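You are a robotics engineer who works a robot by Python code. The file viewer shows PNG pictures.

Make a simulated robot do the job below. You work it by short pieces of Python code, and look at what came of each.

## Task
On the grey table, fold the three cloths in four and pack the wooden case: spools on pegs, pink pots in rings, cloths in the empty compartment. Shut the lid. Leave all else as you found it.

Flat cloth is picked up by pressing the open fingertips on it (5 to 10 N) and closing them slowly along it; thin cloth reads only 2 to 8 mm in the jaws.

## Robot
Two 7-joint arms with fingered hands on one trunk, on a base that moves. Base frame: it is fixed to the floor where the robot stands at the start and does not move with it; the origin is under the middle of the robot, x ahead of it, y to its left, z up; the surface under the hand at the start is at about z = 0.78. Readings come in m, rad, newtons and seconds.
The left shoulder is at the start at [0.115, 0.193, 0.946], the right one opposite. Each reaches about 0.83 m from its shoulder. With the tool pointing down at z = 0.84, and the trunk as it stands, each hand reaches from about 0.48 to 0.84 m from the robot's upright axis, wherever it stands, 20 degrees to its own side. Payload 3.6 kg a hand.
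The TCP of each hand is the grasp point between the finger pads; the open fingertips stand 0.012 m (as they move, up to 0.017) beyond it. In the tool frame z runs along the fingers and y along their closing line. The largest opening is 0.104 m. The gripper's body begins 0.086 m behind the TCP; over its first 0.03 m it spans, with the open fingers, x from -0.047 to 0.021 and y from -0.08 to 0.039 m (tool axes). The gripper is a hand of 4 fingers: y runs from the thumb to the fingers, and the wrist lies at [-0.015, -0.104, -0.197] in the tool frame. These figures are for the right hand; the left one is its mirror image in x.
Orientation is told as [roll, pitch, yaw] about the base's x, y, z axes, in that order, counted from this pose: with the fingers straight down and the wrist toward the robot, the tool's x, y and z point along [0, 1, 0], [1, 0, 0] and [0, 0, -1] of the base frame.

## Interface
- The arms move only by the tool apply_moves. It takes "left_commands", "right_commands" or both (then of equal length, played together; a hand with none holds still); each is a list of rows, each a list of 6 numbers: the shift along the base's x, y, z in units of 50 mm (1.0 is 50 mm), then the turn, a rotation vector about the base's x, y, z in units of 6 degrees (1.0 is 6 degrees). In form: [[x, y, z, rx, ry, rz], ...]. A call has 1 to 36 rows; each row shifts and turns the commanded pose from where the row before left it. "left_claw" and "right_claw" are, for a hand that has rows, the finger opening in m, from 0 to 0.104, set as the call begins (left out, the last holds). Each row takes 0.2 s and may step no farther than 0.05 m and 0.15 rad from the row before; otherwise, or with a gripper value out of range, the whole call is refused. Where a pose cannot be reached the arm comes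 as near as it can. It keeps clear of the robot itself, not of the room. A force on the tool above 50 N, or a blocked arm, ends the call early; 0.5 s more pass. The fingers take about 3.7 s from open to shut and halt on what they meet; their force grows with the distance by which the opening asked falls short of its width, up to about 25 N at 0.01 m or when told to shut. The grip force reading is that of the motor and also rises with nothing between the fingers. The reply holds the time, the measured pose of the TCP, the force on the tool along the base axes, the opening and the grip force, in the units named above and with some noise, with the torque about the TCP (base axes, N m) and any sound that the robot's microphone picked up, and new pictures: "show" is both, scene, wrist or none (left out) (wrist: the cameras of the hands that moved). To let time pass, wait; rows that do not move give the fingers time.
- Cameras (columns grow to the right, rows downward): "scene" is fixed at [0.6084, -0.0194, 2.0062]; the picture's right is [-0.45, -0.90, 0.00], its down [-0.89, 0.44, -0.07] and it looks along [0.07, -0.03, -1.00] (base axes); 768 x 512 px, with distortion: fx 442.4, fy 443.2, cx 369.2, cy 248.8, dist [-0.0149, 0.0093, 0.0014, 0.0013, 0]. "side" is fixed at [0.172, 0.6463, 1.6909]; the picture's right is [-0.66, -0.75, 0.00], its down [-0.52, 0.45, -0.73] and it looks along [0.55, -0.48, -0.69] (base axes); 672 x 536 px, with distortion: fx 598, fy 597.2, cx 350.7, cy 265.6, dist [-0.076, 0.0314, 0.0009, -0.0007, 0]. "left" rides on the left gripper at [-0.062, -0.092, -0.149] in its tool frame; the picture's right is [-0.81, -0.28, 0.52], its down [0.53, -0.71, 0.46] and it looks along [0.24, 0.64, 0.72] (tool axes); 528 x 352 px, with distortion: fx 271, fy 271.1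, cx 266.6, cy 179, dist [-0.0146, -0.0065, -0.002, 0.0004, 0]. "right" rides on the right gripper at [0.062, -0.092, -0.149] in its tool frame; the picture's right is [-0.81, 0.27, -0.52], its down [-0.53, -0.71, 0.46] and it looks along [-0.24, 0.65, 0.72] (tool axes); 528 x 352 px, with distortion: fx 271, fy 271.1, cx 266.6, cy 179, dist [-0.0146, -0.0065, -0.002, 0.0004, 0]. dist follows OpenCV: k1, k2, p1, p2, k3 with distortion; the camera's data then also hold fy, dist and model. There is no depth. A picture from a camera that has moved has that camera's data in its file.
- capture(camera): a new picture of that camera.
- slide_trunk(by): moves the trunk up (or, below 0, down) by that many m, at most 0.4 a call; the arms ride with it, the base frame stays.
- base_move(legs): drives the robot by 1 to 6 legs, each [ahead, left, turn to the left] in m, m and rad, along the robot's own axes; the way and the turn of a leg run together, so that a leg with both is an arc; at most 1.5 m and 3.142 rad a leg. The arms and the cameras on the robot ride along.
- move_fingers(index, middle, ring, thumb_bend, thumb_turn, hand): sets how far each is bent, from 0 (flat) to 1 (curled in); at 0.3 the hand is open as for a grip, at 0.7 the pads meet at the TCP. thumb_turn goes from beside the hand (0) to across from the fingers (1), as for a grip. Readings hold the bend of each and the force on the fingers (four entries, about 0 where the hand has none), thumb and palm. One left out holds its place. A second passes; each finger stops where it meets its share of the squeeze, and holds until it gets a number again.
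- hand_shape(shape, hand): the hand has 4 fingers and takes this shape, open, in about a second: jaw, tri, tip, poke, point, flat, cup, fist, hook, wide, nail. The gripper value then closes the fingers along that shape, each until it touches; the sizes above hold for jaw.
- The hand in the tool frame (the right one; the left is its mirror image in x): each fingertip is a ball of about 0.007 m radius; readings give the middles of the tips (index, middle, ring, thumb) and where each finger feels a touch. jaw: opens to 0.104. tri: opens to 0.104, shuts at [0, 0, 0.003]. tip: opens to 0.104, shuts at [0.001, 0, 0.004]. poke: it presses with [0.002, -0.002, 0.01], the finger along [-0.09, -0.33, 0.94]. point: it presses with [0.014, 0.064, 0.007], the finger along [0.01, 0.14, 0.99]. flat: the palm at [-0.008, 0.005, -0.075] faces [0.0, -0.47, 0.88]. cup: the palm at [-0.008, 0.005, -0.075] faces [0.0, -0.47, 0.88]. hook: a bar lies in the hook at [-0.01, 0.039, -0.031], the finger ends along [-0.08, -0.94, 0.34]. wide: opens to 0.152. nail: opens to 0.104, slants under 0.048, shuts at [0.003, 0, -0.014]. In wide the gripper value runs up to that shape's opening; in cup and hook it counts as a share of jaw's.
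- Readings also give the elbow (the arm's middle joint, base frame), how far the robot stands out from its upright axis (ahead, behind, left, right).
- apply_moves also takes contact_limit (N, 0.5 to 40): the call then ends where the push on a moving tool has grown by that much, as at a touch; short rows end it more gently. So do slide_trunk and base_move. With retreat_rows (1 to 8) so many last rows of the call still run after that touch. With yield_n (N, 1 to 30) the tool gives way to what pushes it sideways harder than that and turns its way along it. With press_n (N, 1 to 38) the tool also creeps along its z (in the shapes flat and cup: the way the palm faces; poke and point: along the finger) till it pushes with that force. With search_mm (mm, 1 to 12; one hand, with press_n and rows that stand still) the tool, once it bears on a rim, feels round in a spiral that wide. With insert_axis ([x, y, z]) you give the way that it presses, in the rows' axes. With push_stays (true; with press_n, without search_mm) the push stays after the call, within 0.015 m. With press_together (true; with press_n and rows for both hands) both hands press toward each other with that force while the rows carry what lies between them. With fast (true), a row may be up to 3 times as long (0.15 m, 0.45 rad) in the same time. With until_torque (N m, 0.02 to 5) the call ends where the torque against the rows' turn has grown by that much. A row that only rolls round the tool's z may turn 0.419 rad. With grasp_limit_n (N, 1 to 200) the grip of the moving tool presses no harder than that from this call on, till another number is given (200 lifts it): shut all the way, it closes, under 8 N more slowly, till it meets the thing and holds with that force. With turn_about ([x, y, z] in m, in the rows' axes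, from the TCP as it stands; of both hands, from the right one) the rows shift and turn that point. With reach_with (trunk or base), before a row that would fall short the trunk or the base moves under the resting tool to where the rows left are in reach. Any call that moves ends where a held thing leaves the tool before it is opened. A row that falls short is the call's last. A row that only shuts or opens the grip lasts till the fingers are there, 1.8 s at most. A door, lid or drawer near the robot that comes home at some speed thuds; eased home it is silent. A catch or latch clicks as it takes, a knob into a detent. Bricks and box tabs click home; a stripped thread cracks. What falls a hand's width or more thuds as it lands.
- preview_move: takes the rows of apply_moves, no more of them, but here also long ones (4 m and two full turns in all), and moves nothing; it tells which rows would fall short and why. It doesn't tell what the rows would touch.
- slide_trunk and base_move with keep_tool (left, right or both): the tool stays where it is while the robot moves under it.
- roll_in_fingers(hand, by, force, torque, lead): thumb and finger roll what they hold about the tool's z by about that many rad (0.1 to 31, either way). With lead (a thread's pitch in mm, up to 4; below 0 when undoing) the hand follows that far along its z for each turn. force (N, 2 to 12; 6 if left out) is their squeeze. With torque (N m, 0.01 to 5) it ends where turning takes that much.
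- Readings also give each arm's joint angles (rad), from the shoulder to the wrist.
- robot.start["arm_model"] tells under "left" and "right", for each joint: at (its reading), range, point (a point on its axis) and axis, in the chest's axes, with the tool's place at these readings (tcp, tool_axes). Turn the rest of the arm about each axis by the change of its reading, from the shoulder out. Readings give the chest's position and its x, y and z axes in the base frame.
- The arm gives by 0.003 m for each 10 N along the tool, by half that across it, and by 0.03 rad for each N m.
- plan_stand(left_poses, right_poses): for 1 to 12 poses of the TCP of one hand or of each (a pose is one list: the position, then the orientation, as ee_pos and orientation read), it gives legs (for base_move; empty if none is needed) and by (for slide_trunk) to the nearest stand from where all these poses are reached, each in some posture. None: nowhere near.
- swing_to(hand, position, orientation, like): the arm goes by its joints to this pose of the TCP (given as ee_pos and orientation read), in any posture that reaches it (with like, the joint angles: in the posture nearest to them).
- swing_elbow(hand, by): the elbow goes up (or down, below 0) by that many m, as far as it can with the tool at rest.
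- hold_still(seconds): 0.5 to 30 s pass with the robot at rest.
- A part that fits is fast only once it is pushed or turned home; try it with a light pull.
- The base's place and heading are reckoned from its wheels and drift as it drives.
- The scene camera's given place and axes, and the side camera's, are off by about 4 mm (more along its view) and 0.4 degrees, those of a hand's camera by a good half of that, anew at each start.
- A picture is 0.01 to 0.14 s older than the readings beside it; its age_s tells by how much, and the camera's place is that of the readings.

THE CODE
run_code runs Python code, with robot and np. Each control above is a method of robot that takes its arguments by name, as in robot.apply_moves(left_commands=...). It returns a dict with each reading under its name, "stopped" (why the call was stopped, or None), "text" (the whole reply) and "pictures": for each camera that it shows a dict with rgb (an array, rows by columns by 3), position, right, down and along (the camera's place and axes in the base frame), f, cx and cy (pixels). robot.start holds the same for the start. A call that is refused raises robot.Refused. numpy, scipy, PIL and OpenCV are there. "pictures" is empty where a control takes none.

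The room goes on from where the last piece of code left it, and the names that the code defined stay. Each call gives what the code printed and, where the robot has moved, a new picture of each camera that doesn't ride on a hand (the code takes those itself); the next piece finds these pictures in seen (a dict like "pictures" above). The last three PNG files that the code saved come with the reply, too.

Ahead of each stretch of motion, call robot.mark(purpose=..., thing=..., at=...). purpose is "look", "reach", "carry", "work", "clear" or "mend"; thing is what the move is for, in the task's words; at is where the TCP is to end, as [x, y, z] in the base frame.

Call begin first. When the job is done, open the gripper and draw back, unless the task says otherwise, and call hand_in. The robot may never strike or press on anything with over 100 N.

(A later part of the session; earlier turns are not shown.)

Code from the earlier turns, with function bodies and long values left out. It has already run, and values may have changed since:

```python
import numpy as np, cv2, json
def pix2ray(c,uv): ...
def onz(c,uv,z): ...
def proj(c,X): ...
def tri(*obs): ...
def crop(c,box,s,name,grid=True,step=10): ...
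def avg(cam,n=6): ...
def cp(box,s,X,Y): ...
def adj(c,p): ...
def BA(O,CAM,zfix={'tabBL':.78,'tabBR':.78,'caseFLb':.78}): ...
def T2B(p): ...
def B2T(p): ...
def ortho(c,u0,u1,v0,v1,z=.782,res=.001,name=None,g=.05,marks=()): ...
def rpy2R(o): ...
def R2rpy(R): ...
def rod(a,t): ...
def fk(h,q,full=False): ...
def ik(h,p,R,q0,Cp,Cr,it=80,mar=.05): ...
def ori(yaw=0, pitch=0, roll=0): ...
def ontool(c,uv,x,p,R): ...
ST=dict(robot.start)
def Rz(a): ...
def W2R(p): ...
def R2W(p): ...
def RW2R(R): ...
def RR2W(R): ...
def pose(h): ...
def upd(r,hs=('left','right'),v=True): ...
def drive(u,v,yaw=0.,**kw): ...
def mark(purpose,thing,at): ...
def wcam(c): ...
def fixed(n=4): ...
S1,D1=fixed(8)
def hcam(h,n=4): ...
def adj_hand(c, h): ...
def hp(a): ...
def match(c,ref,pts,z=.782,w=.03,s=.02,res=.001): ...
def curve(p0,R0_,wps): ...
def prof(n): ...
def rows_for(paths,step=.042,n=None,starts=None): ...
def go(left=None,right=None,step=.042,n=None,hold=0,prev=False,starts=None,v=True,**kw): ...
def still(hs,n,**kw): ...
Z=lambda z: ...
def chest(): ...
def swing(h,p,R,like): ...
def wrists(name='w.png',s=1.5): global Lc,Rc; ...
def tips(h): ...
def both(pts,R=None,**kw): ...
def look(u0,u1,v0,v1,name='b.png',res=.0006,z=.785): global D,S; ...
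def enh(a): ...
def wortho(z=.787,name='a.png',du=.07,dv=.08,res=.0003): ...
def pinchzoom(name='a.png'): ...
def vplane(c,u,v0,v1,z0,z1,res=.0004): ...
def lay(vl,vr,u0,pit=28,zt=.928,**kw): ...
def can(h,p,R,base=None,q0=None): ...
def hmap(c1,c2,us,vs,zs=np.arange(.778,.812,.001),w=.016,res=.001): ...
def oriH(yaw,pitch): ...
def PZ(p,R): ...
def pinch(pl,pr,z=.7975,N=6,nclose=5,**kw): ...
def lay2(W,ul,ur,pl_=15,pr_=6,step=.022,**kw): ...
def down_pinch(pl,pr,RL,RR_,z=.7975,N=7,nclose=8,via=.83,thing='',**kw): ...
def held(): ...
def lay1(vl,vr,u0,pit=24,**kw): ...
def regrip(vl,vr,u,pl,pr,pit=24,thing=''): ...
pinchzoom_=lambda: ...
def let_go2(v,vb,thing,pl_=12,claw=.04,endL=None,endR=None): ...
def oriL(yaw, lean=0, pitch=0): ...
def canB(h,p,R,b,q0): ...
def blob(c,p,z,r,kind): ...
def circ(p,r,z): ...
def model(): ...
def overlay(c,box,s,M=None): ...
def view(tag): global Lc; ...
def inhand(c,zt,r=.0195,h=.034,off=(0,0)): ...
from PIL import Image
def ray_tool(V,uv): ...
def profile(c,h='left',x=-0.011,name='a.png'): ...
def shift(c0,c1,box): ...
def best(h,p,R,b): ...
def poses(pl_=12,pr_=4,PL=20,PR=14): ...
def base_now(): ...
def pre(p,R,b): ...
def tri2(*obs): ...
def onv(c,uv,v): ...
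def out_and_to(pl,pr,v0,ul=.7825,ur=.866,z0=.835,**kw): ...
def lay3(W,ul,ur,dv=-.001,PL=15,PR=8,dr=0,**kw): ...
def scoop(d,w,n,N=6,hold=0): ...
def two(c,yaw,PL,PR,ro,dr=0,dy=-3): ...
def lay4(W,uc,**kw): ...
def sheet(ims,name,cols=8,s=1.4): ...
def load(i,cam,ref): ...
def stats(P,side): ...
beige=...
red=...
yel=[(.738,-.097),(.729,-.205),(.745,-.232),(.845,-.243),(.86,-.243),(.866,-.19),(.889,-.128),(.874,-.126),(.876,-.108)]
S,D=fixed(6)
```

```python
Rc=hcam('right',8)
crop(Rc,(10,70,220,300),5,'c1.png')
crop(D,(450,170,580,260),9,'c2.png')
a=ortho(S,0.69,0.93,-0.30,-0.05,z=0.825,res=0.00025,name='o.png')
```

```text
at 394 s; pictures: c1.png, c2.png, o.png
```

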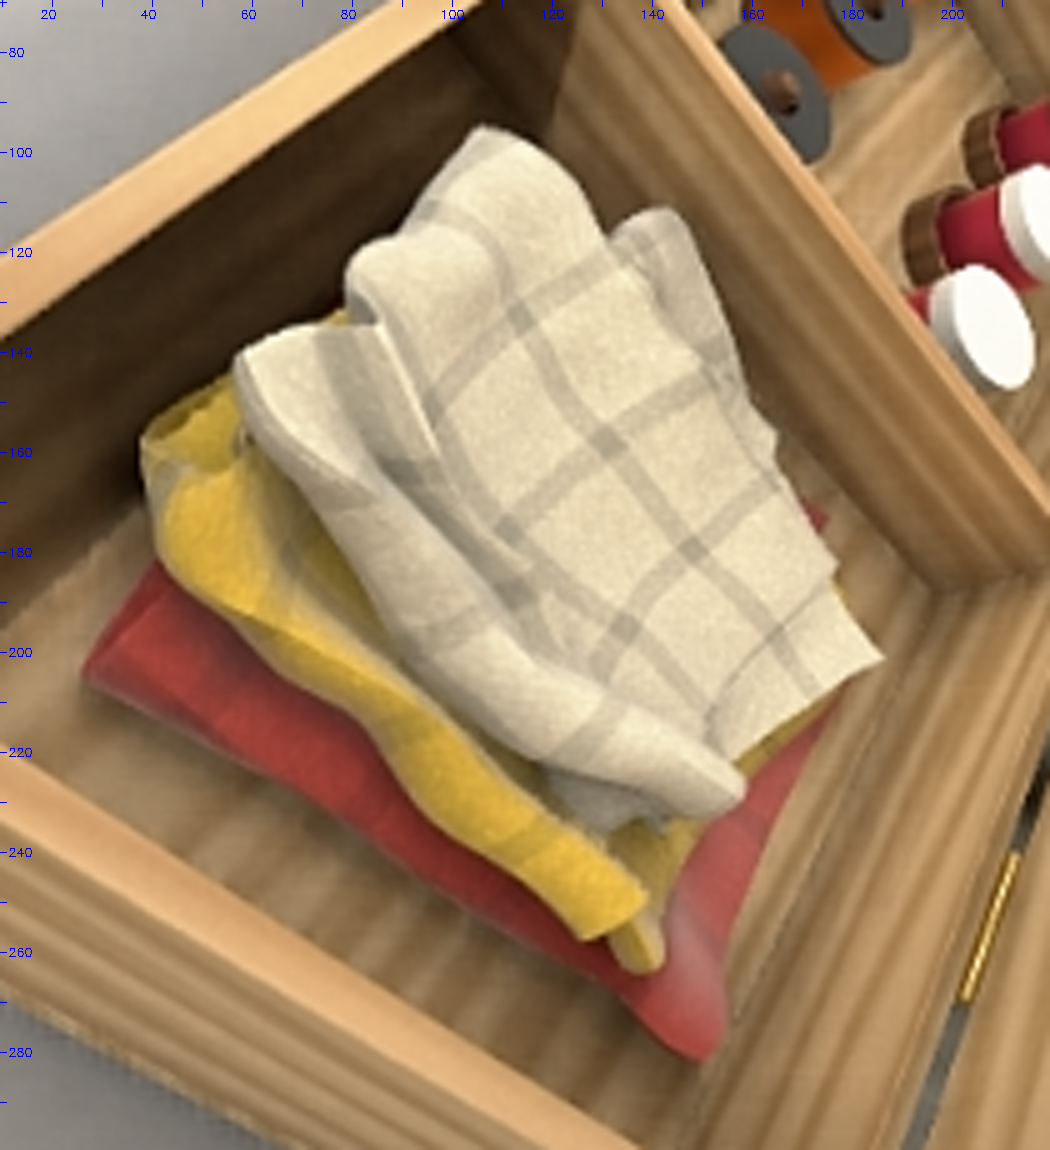

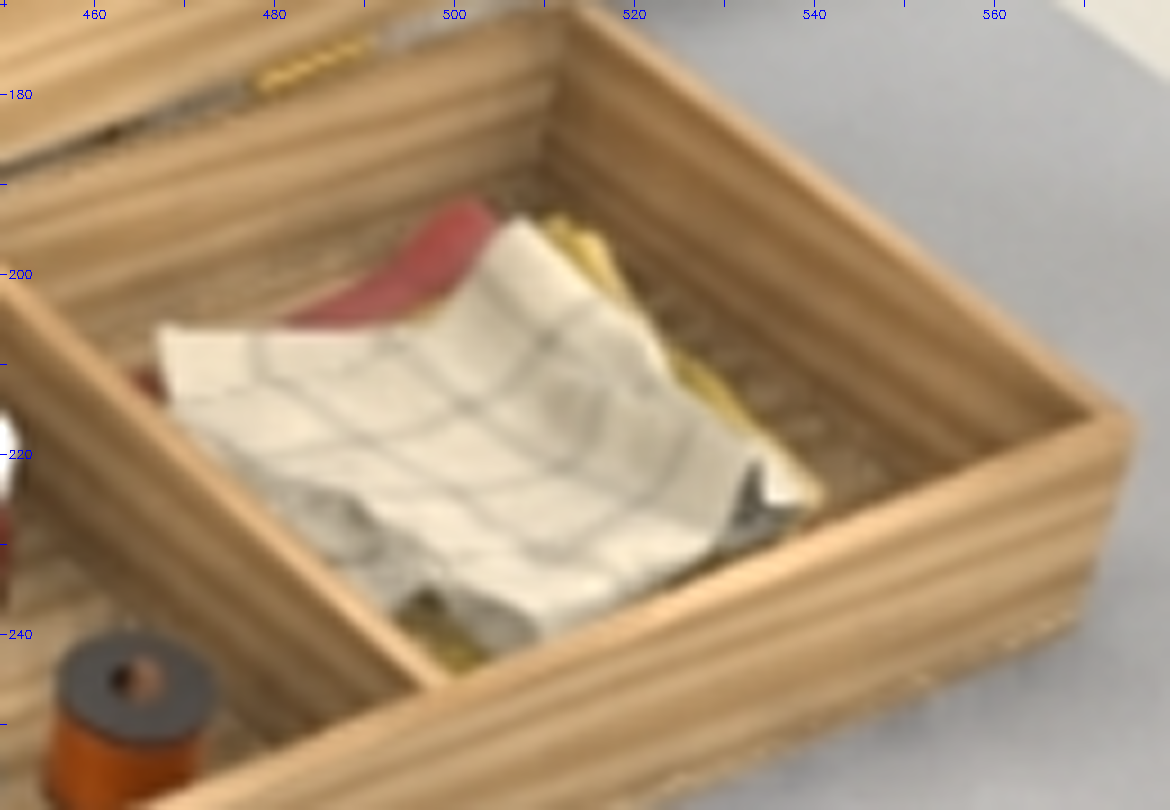

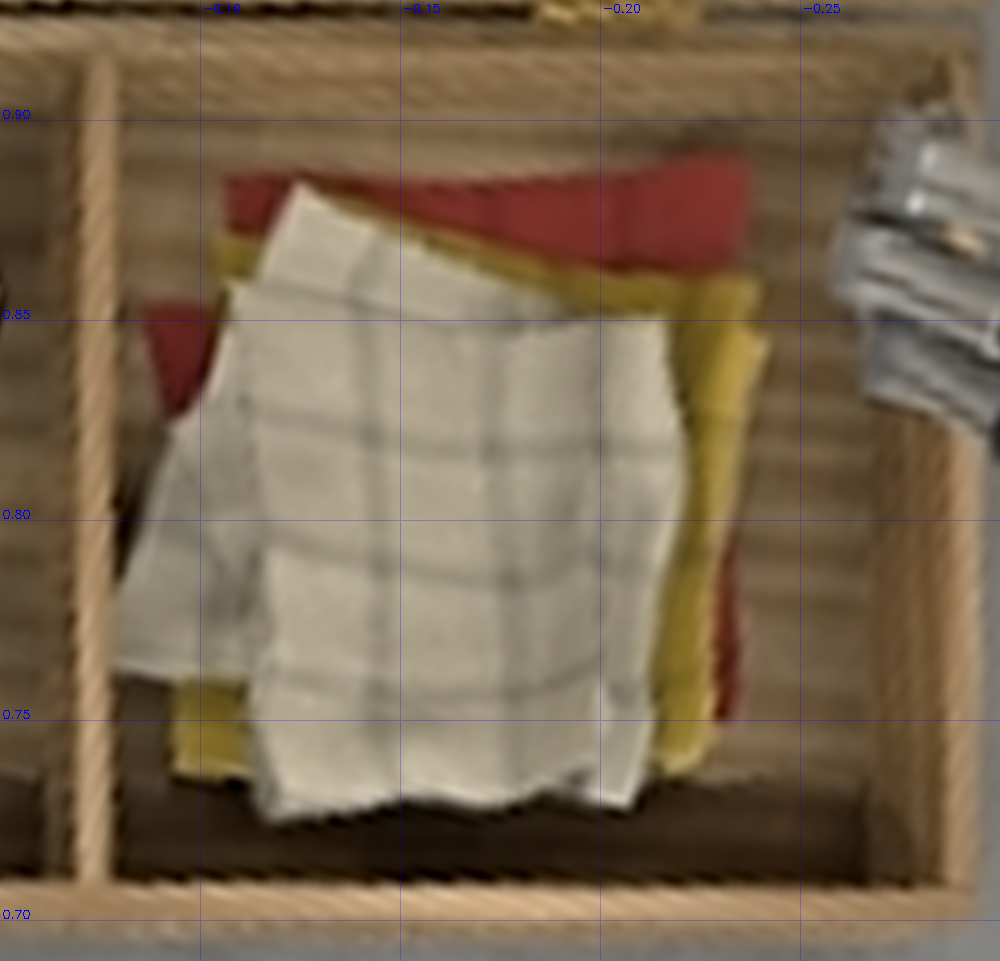

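```python
crop(Rc,(180,110,280,330),5,'c1.png')
p=proj(S,T2B(np.array([[0.921,-0.2,0.85],[0.921,0.06,0.85],[0.968,-0.0675,1.08]])));print(p)
x0,y0=int(p[:,0].min()-40),int(p[:,1].min()-40);x1,y1=int(p[:,0].max()+40),int(p[:,1].max()+40)
crop(S,(x0,y0,x1,y1),6,'c2.png')
crop(D,(370,70,520,220),7,'c3.png')
```

```text
[[451.78707871 134.15519258]
 [357.50914342 157.84887521]
 [406.31829121  93.46607405]]
at 394 s; pictures: c1.png, c2.png, c3.png
```

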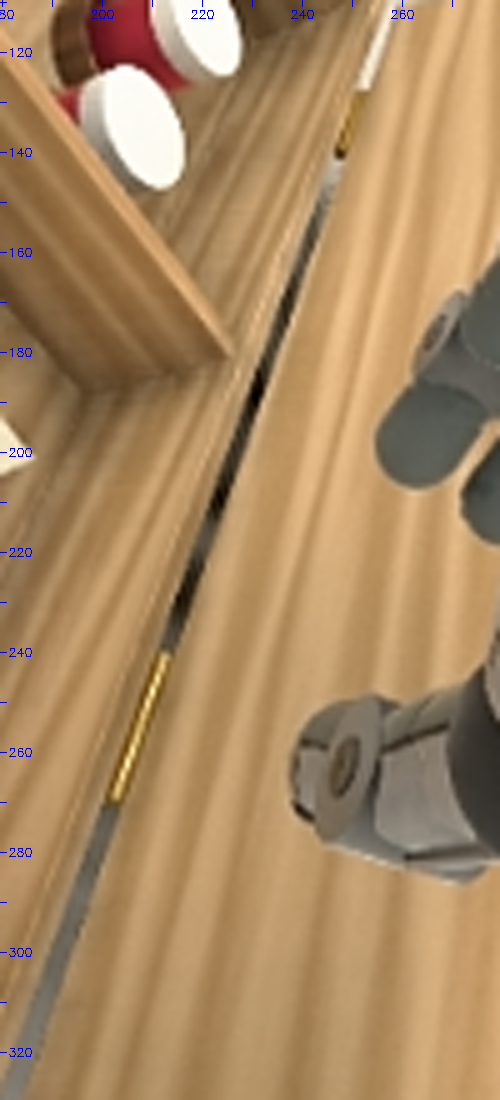

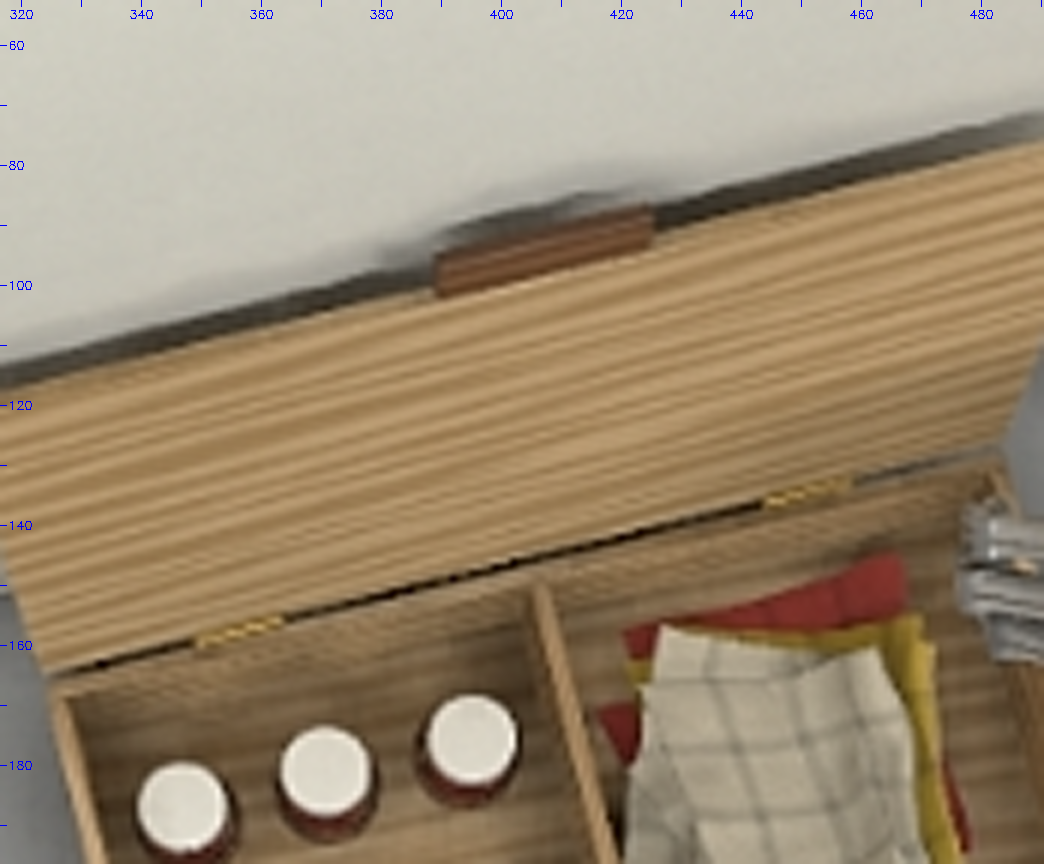

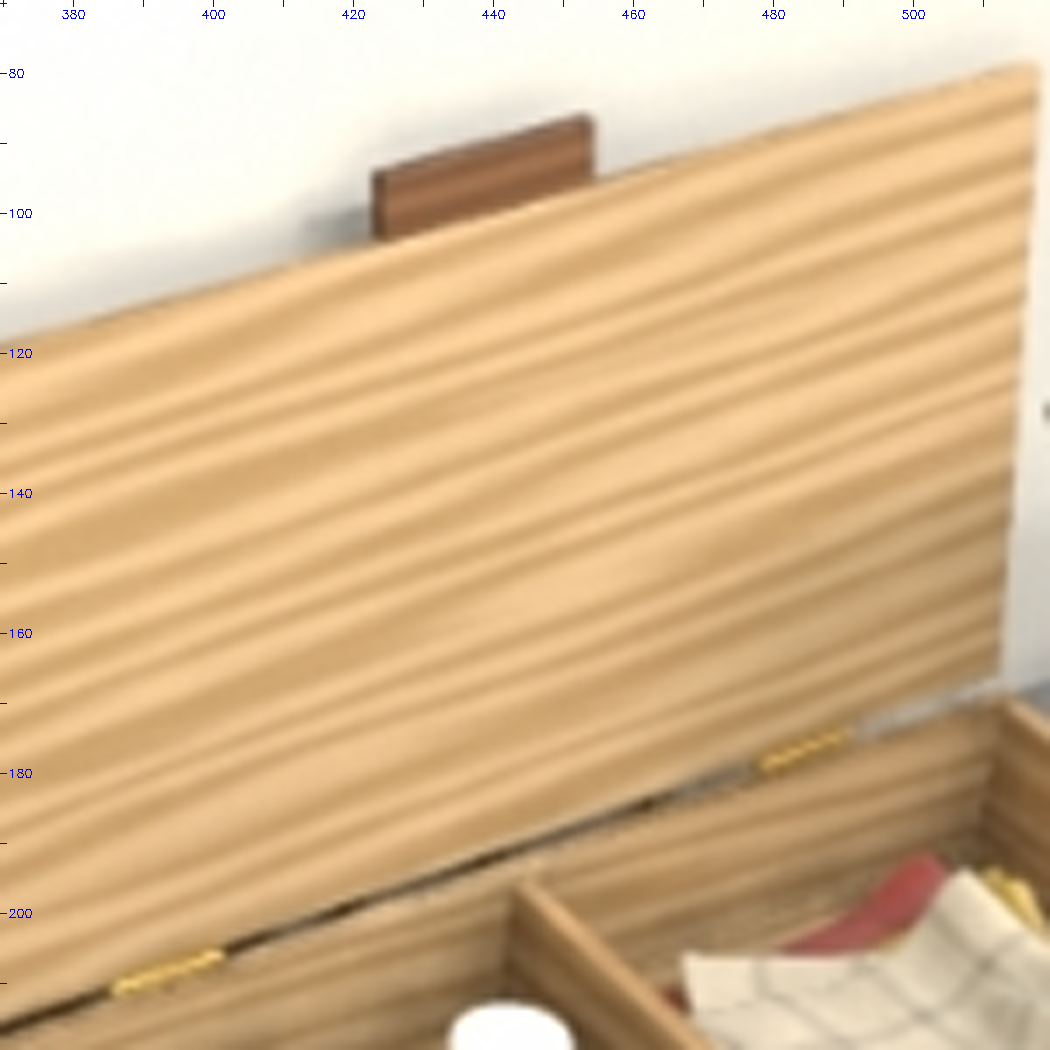

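```python
print('hingeR',tri2((S,(451,134.3)),(D,(484.2,176.7)),(Rc,(207.3,255))))
print('hingeR SD',tri2((S,(451,134.3)),(D,(484.2,176.7))), 'D,R',tri2((D,(484.2,176.7)),(Rc,(207.3,255))))
print('hingeL',tri2((S,(356.3,157.8)),(D,(393.4,208.3)),(Rc,(249.7,134))))
print('tab top L',tri2((S,(389,95.5)),(D,(424,94.8))),'tab top R',tri2((S,(425,87.2)),(D,(454.3,86.8))))
print('tab base L',tri2((S,(389.3,102)),(D,(424.3,104))),'R',tri2((S,(425.3,93.5)),(D,(454.5,95.3))))
print(ST['right_fingertips'], ST['right_joint angles'])
print(robot.start['arm_model']['right'])
H=np.array([0.921,0.851])
def arc(a,r=0.234,v=-0.0675): return np.array([H[0]-r*np.cos(np.radians(a)),v,H[1]+r*np.sin(np.radians(a))])
for yaw in (90,):
  for p0,p1 in((72,40),(60,35),(80,45)):
    w=[((0.90,-0.0675,1.10),ori(yaw,p0))]+[(arc(a),ori(yaw,p1+(p0-p1)*a/102)) for a in (102,90,75,60,45,30,15,0)]
    print(p0,p1);go(right=w,prev=True)
```

```text
hingeR (array([ 0.9197, -0.1974,  0.8513]), [0.001, 0.0005, 0.0008])
hingeR SD (array([ 0.9205, -0.1981,  0.8506]), [0.0006, 0.0006]) D,R (array([ 0.9188, -0.1974,  0.8516]), [0.0002, 0.0002])
hingeL (array([0.9211, 0.0626, 0.8515]), [0.0006, 0.0006, 0.0006])
tab top L (array([ 0.9686, -0.0298,  1.0885]), [0.0012, 0.0012]) tab top R (array([ 0.9675, -0.1088,  1.0882]), [0.0009, 0.0009])
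tab base L (array([ 0.9623, -0.0289,  1.0699]), [0.0004, 0.0004]) R (array([ 0.9618, -0.1091,  1.0703]), [0.0004, 0.0004])
[[0.0059, 0.0237, 0.0045], [-0.0106, 0.0238, 0.0045], [-0.0274, 0.0251, -0.0001], [-0.0005, -0.0245, 0.0032]] [2.309, 0.864, -0.916, 1.543, 1.693, -1.326, -0.792]
{'at': [2.76652, 0.48258, -1.2151, 1.8298, -1.64393, 1.87431, -1.83504], 'range': [[-1.15192, 2.96706], [-0.40143, 2.56563], [-2.56563, 2.56563], [0.03491, 2.51327], [-2.86234, 2.86234], [-2.00713, 2.00713], [-3.00197, 3.00197]], 'point': [[0.02, -0.1246, 0.0], [0.02, -0.1926, 0.0], [0.0504, -0.236, 0.0772], [0.1164, -0.3132, 0.2727], [0.102, -0.2351, 0.3279], [0.0545, -0.0547, 0.3873], [0.1083, -0.0546, 0.3758]], 'axis': [[0.0, -1.0, 0.0], [0.9305, 0.0, -0.3663], [0.3245, -0.464, 0.8243], [-0.9314, -0.3085, 0.193], [-0.2424, 0.9215, 0.3034], [-0.2026, 0.2578, -0.9447], [0.9779, 0.0017, -0.2092]], 'slides': [False, False, False, False, False, False, False], 'tcp': [0.2626, -0.0394, 0.3066], 'tool_axes': [[-0.0024, 1.0, -0.0032], [0.7556, 0.0039, 0.655], [0.6551, -0.0008, -0.7556]]}
72 40
21 every row is in reach
right fingertips at the last pose, as now bent (base frame): [[0.65, -0.183, 0.843], [0.662, -0.186, 0.854], [0.673, -0.187, 0.868], [0.643, -0.232, 0.848]]
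60 35
20 every row is in reach
right fingertips at the last pose, as now bent (base frame): [[0.649, -0.183, 0.844], [0.663, -0.186, 0.854], [0.674, -0.188, 0.867], [0.643, -0.232, 0.848]]
80 45
21 every row is in reach
right fingertips at the last pose, as now bent (base frame): [[0.65, -0.183, 0.843], [0.662, -0.186, 0.855], [0.671, -0.187, 0.87], [0.643, -0.232, 0.848]]
at 394 s; pictures: scene, side
```

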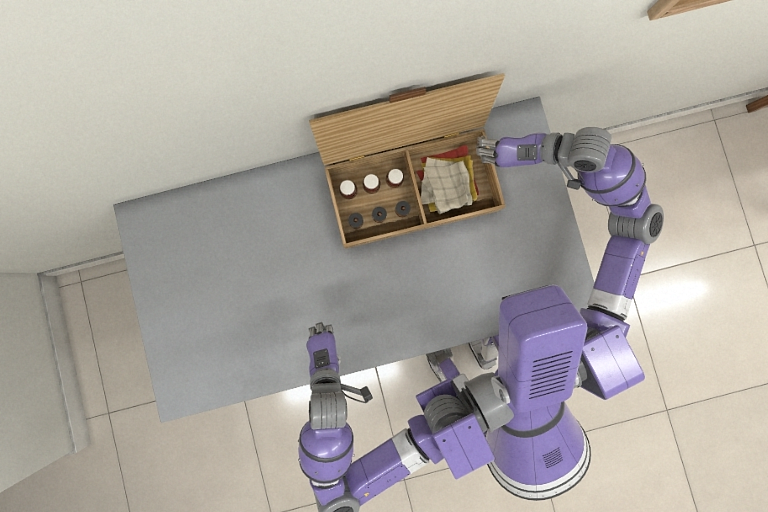

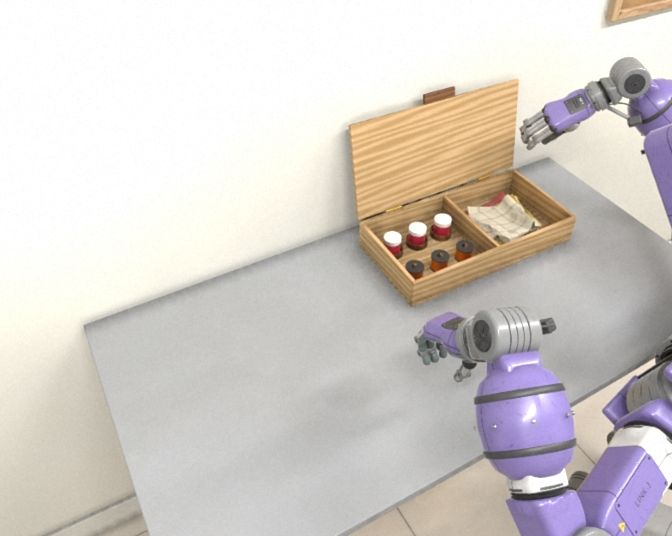

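```python
hov=np.array([0.912,-0.069,1.102])
mark('reach','tab of the lid',hov)
upd(robot.hand_shape(shape='tip',hand='right'),('right',))
print(ST['right_fingertips'])
go(right=[(hov,ori(90,72))],right_claw=0.104)
print(ST['right_fingertips']);print(tips('right').round(4))
Rc=hcam('right',6);Image.fromarray(cv2.resize(Rc['rgb'],None,fx=2.5,fy=2.5,interpolation=cv2.INTER_CUBIC)).save('w.png')
```

```text
t 395.4 stopped None
  right [ 0.8257 -0.2501  0.9859] [-30.1  -7.9  89.9] F [-1.1  0.7 -0.9] w 0.0981 g 0.0 ff [0.0, 0.0, 0.0, 0.0, 0.1, 0.1] q [ 2.31  0.86 -0.92  1.54  1.7  -1.33 -0.79]
[[-0.0006, 0.058, 0.0031], [-0.0089, -0.004, -0.0437], [-0.0255, -0.0075, -0.0507], [-0.0002, -0.0597, 0.0021]]
t 397.5 stopped None
  right [ 0.9112 -0.0688  1.1024] [-72.1   0.   90.1] F [-1.   1.6 -1.4] w 0.104 g 0.1 ff [0.0, 0.0, 0.1, 0.0, 0.0, 0.0] q [ 2.48  0.38 -1.11  1.32  0.98 -0.96 -0.81]
  extra {"right joints allow a turn about the tool's z of": [2.618, -1.047]}
[[-0.0001, 0.0592, 0.0023], [-0.0088, -0.0039, -0.0469], [-0.0251, -0.0074, -0.0554], [0.0001, -0.0601, 0.0022]]
[[ 0.9133 -0.0096  1.1018]
 [ 0.8693 -0.0727  1.1252]
 [ 0.8663 -0.0763  1.1433]
 [ 0.9134 -0.1289  1.1016]]
at 397 s; pictures: scene, side, w.png
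```

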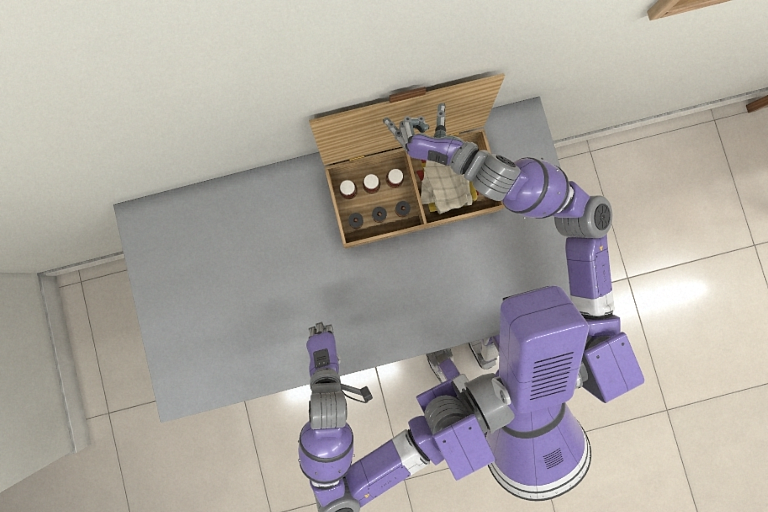

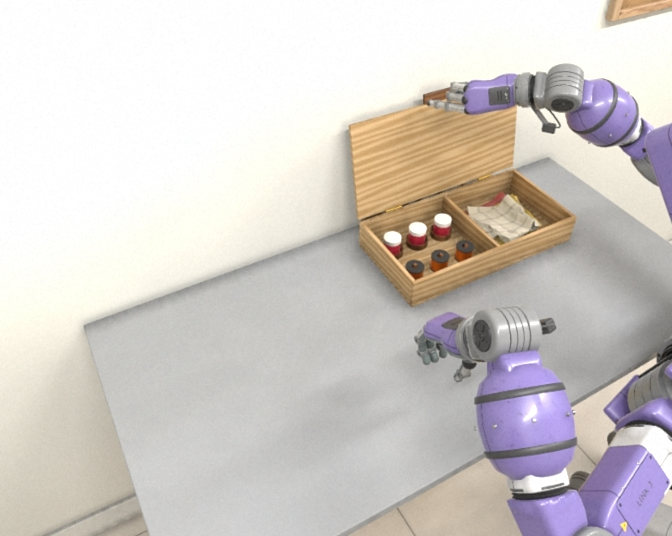

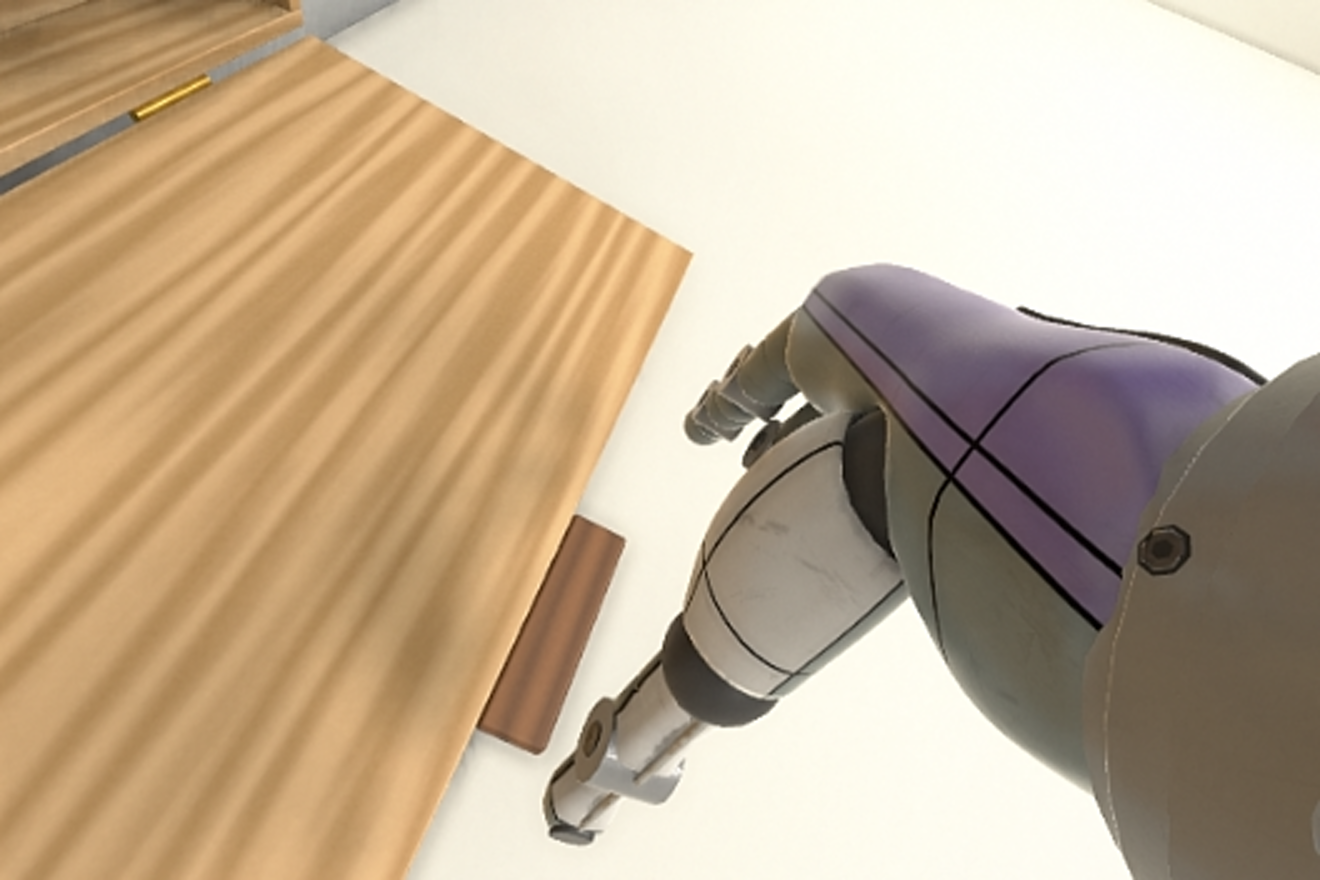

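```python
Rc=hcam('right',10)
crop(Rc,(175,190,265,320),8,'c1.png')
crop(Rc,(30,0,150,70),8,'c2.png')
```

```text
at 397 s; pictures: c1.png, c2.png
```

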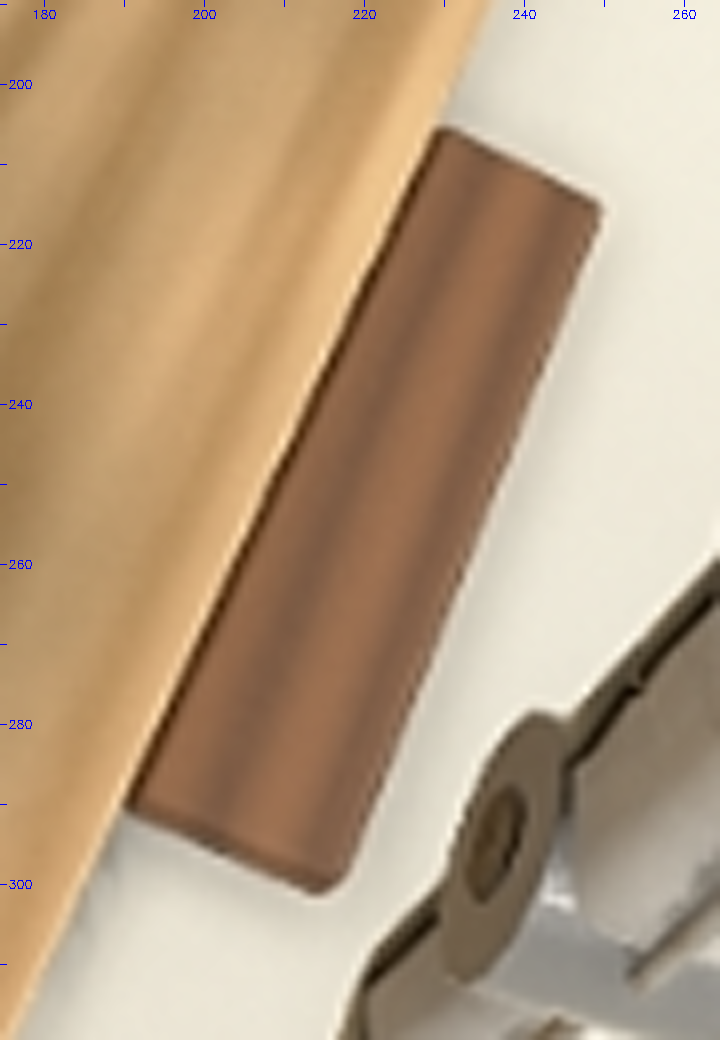

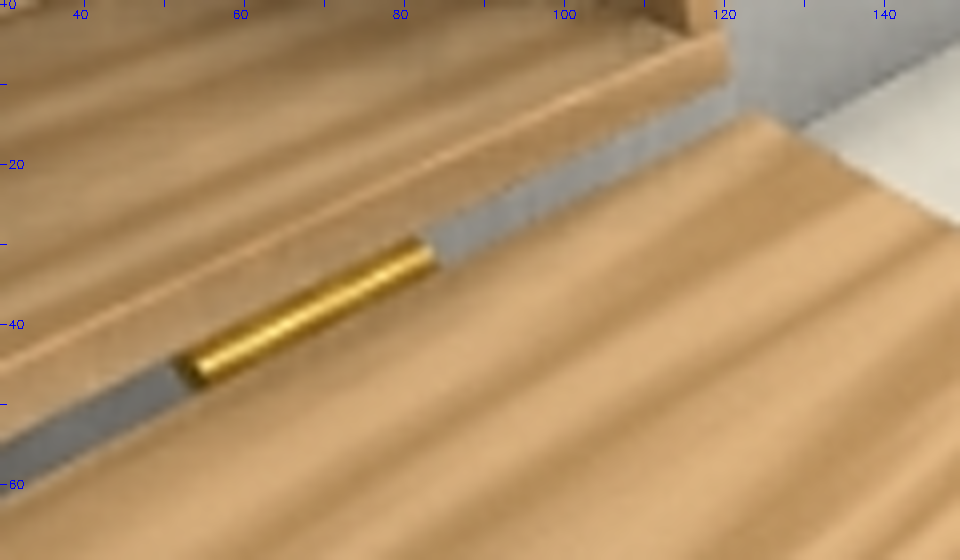

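```python
print('cam',B2T(np.array(Rc['position'])))
print('top L',tri2((S,(389,95.5)),(D,(424,94.8)),(Rc,(250,215))), tri2((S,(389,95.5)),(Rc,(250,215))), tri2((D,(424,94.8)),(Rc,(250,215))))
print('top R',tri2((S,(425,87.2)),(D,(454.3,86.8)),(Rc,(217.2,299.3))), tri2((S,(425,87.2)),(Rc,(217.2,299.3))), tri2((D,(454.3,86.8)),(Rc,(217.2,299.3))))
print('base L',tri2((S,(389.3,102)),(D,(424.3,104)),(Rc,(229.5,205))),'R',tri2((S,(425.3,93.5)),(D,(454.5,95.3)),(Rc,(192,288.5))))
print('hinge L',tri2((S,(356.3,157.8)),(D,(393.4,208.3)),(Rc,(68.5,38.2))))
for vv in(-0.107,-0.109):
  print([onv(Rc,uv,vv) for uv in((217.2,299.3),(214.3,301.8),(192,288.3),(189.8,290.6))])
# draw the model: tab box
def tabpts(a=102.,r0=0.222,r1=0.2425,t0=-0.003,t1=0.005,v0=-0.029,v1=-0.109):
    e=np.array([-np.cos(np.radians(a)),0,np.sin(np.radians(a))]);nrm=np.array([np.sin(np.radians(a)),0,np.cos(np.radians(a))])
    return np.array([[H[0],v,H[1]]+e*r+nrm*t for v in(v0,v1) for r in(r0,r1) for t in(t0,t1)])
print(tabpts().round(4));print(proj(Rc,T2B(tabpts())).round(1))
```

```text
cam [ 0.7508181  -0.16160412  1.0900167 ]
top L (array([ 0.9669, -0.0284,  1.0901]), [0.0017, 0.0014, 0.0011]) (array([ 0.968 , -0.0277,  1.0904]), [0.0011, 0.0011]) (array([ 0.9649, -0.0285,  1.0901]), [0.0001, 0.0001])
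top R (array([ 0.966 , -0.1073,  1.09  ]), [0.0014, 0.0013, 0.001]) (array([ 0.967 , -0.1068,  1.0904]), [0.0009, 0.0009]) (array([ 0.9637, -0.1068,  1.0901]), [0.0, 0.0])
base L (array([ 0.9621, -0.0287,  1.0697]), [0.0006, 0.0006, 0.0006]) R (array([ 0.961 , -0.1081,  1.0708]), [0.0012, 0.0002, 0.0013])
hinge L (array([0.9218, 0.0623, 0.8513]), [0.0009, 0.0005, 0.0007])
[array([ 0.963 , -0.107 ,  1.0901]), array([ 0.9723, -0.107 ,  1.0888]), array([ 0.9599, -0.107 ,  1.0703]), array([ 0.9678, -0.107 ,  1.0687])]
[array([ 0.9552, -0.109 ,  1.0901]), array([ 0.9642, -0.109 ,  1.0888]), array([ 0.9522, -0.109 ,  1.071 ]), array([ 0.9599, -0.109 ,  1.0695])]
[[ 0.9642 -0.029   1.0688]
 [ 0.972  -0.029   1.0671]
 [ 0.9685 -0.029   1.0888]
 [ 0.9763 -0.029   1.0872]
 [ 0.9642 -0.109   1.0688]
 [ 0.972  -0.109   1.0671]
 [ 0.9685 -0.109   1.0888]
 [ 0.9763 -0.109   1.0872]]
[[228.3 206.7]
 [225.6 210.4]
 [247.8 216.9]
 [244.6 220.4]
 [188.7 291.9]
 [186.5 293.9]
 [213.8 303.2]
 [210.8 304.9]]
at 397 s; pictures: none, as the robot has not moved
```

```python
G=np.array([0.9657,-0.0675,1.082])
mark('reach','tab of the lid',G)
go(right=[(G,ori(90,72))],n=4,right_claw=0.094)
print(ST['right_fingertips']);print(tips('right').round(4))
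Rc=hcam('right',8);S,D=fixed(6)
crop(Rc,(160,140,340,352),5,'c1.png');crop(D,(400,65,490,125),10,'c2.png');crop(S,(370,70,450,130),12,'c3.png')
```

```text
t 398.7 stopped None
  right [ 0.9664 -0.068   1.0809] [-71.9   0.   89.6] F [-1.1  1.7 -1.2] w 0.0956 g 0.1 ff [0.0, 0.0, 0.0, 0.0, 0.0, 0.1] q [ 2.45  0.29 -1.1   1.06  1.03 -0.84 -1.  ]
  extra {"right joints allow a turn about the tool's z of": [2.443, -0.698]}
[[0.0004, 0.0522, 0.0038], [-0.0088, -0.0039, -0.0469], [-0.0251, -0.0074, -0.0554], [0.0001, -0.0548, 0.003]]
[[ 0.9702 -0.0158  1.0793]
 [ 0.9245 -0.0716  1.1038]
 [ 0.9214 -0.0751  1.122 ]
 [ 0.9688 -0.1228  1.0799]]
at 399 s; pictures: scene, side, c1.png, c2.png, c3.png
```

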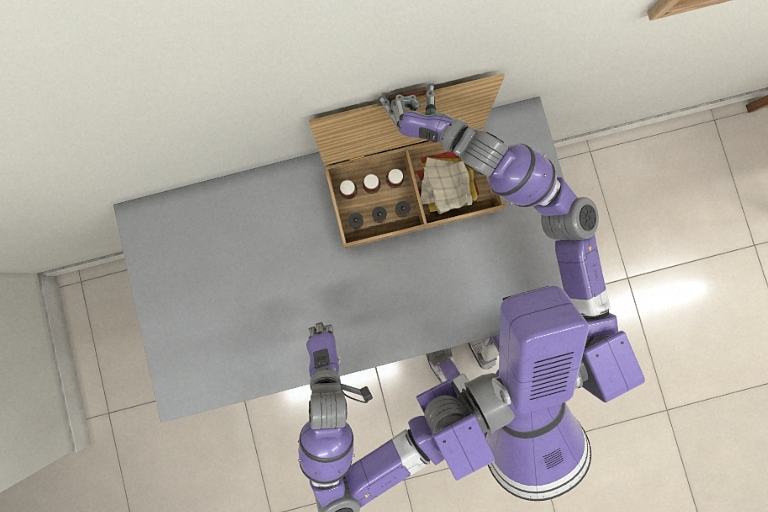

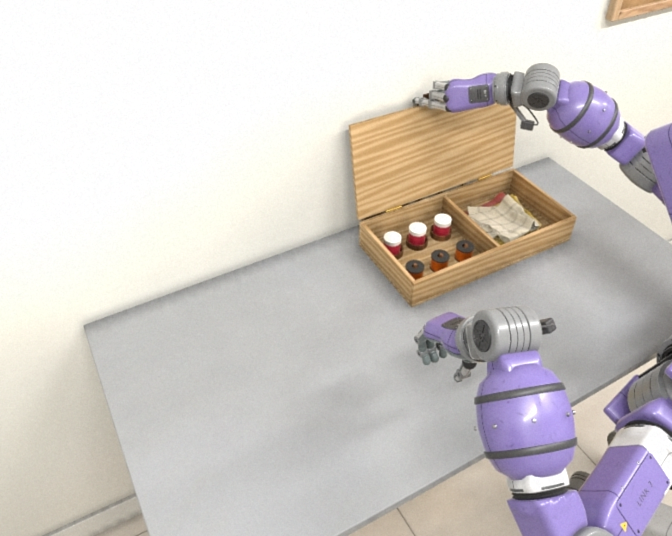

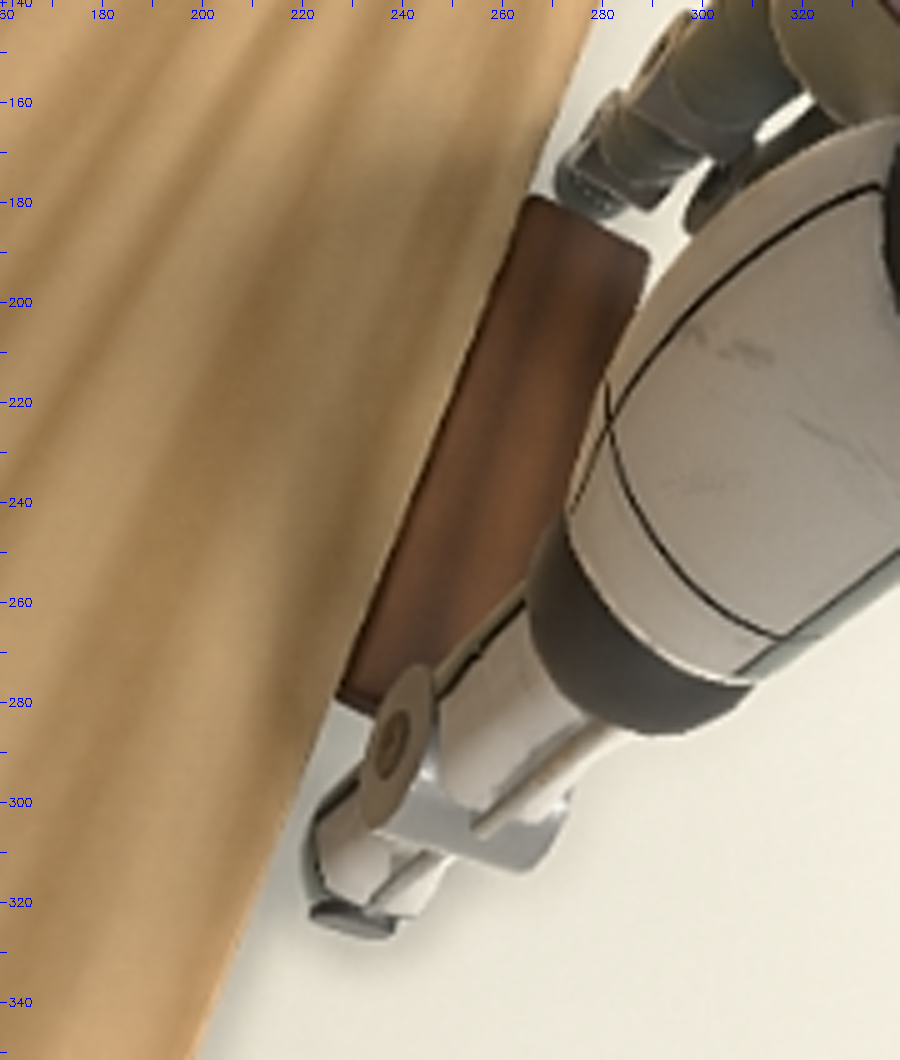

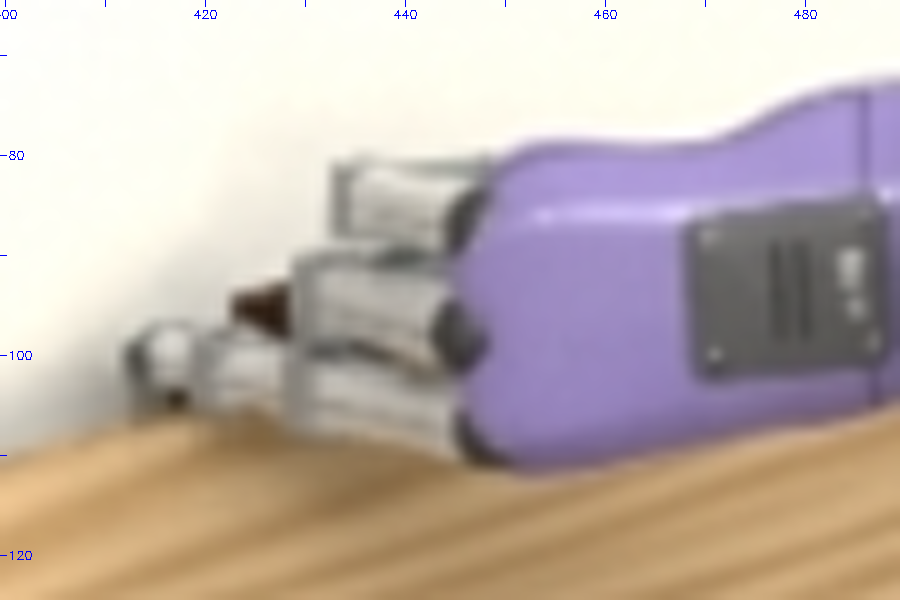

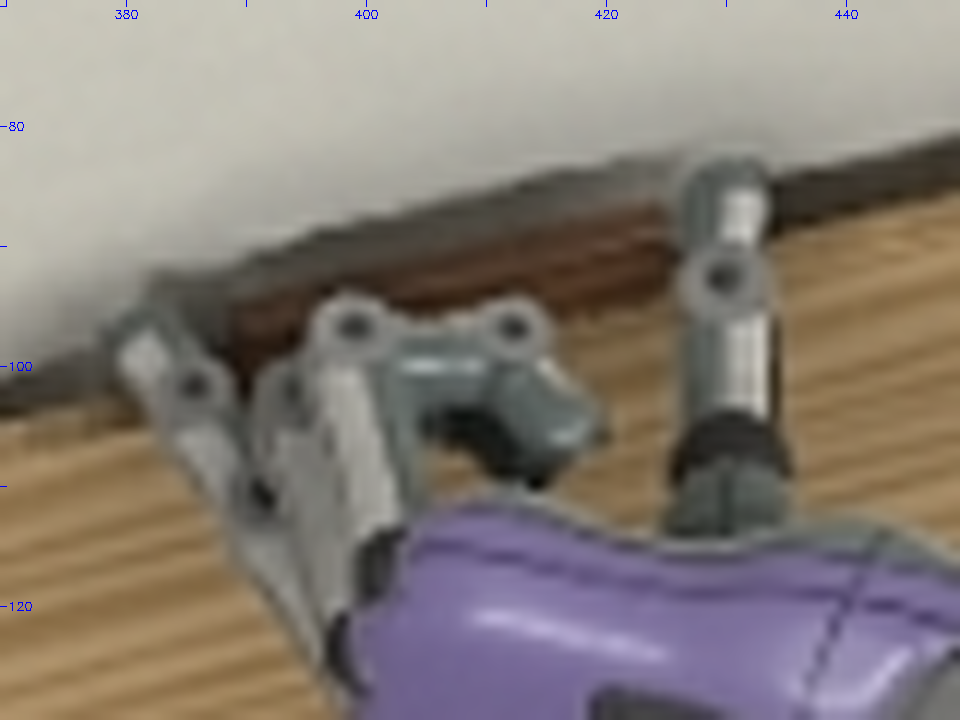

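```python
mark('work','tab of the lid',(0.9652,-0.067,1.0818))
go(right=[((0.9652,-0.067,1.0818),ori(90,72))],n=1,hold=5,right_claw=0.06,grasp_limit_n=16)
print(ST['right_fingertips']);print(tips('right').round(4));print(ST['text'])
Rc=hcam('right',8);S,D=fixed(6)
crop(Rc,(160,140,340,352),5,'c1.png');crop(S,(370,70,450,130),12,'c3.png')
```

```text
t 400.4 stopped None
  right [ 0.9655 -0.0677  1.082 ] [-72.    0.   90.2] F [-0.5 -1.1 -0.9] w 0.0779 g 16.4 ff [12.9, 0.1, 0.1, 0.0, 15.9, 0.1] q [ 2.45  0.29 -1.1   1.06  1.05 -0.84 -1.02]
  extra {'left_mean force': [-0.37, -0.01, -0.3], 'right_mean force': [-0.8, -0.63, -1.07], 'right_touch': [[0.0002, 0.0377, 0.0032], None, None, [0.0009, -0.0431, 0.0004]], "right joints allow a turn about the tool's z of": [2.443, -0.698]}
[[0.0001, 0.0416, 0.0047], [-0.0082, -0.0042, -0.0554], [-0.0251, -0.006, -0.063], [0.0007, -0.0468, 0.0032]]
[[ 0.9698 -0.0261  1.0805]
 [ 0.9153 -0.0721  1.1069]
 [ 0.9133 -0.0739  1.1253]
 [ 0.9685 -0.1145  1.0803]]
clock: 400.4
left_ee_pos: [0.503, 0.1359, 0.9053]
left_orientation: [-0.002, 0.0, -0.206]
left_contact_force: [-0.4, 0.0, -0.3]
left_mean force: [-0.37, -0.01, -0.3]
left_moment: [-0.01, -0.08, 0.01]
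left_width: 0.0362
left_gripper_force: 0.0
left_shape: jaw
left_bend: [0.57, 0.57, 0.57, 0.56, 1.0]
left_finger forces: [0.0, 0.0, 0.0, 0.0, 0.0, 0.0]
left_fingertips: [[-0.006, 0.025, 0.0038], [0.0114, 0.0233, 0.0032], [0.0271, 0.0236, 0.0008], [-0.0004, -0.0253, 0.0033]]
left_joint angles: [2.585, 1.773, -1.232, 2.231, 1.744, -1.485, 0.295]
left_elbow: [0.182, 0.276, 0.947]
right_ee_pos: [0.9192, -0.2654, 1.082]
right_orientation: [-1.257, 0.0, 1.367]
right_contact_force: [-0.7, -1.0, -0.9]
right_mean force: [-0.8, -0.63, -1.07]
right_moment: [-0.06, -0.22, -0.19]
right_width: 0.0779
right_gripper_force: 16.4
right_shape: tip
right_bend: [0.43, 0.98, 1.0, 0.4, 0.99]
right_finger forces: [12.9, 0.1, 0.1, 0.0, 15.9, 0.1]
right_fingertips: [[0.0001, 0.0416, 0.0047], [-0.0082, -0.0042, -0.0554], [-0.0251, -0.006, -0.063], [0.0007, -0.0468, 0.0032]]
right_touch: [[0.0002, 0.0377, 0.0032], -, -, [0.0009, -0.0431, 0.0004]]
right_joint angles: [2.452, 0.291, -1.1, 1.056, 1.047, -0.836, -1.016]
right_elbow: [0.52, -0.484, 1.014]
right joints allow a turn about the tool's z of: [2.443, -0.698]
trunk travel left (down, up): [-0.176, 0.36]
robot x, y, heading: [0.1097, -0.2295, 0.001]
stands out: [0.84, 0.3, 0.57, 0.34]
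chest position: [0.2049, -0.2279, 0.9617]
chest axes: [[0.7588, 0.0014, -0.6513], [-0.0016, 1.0, 0.0003], [0.6513, 0.0008, 0.7588]]
at 400 s; pictures: scene, side, c1.png, c3.png
```

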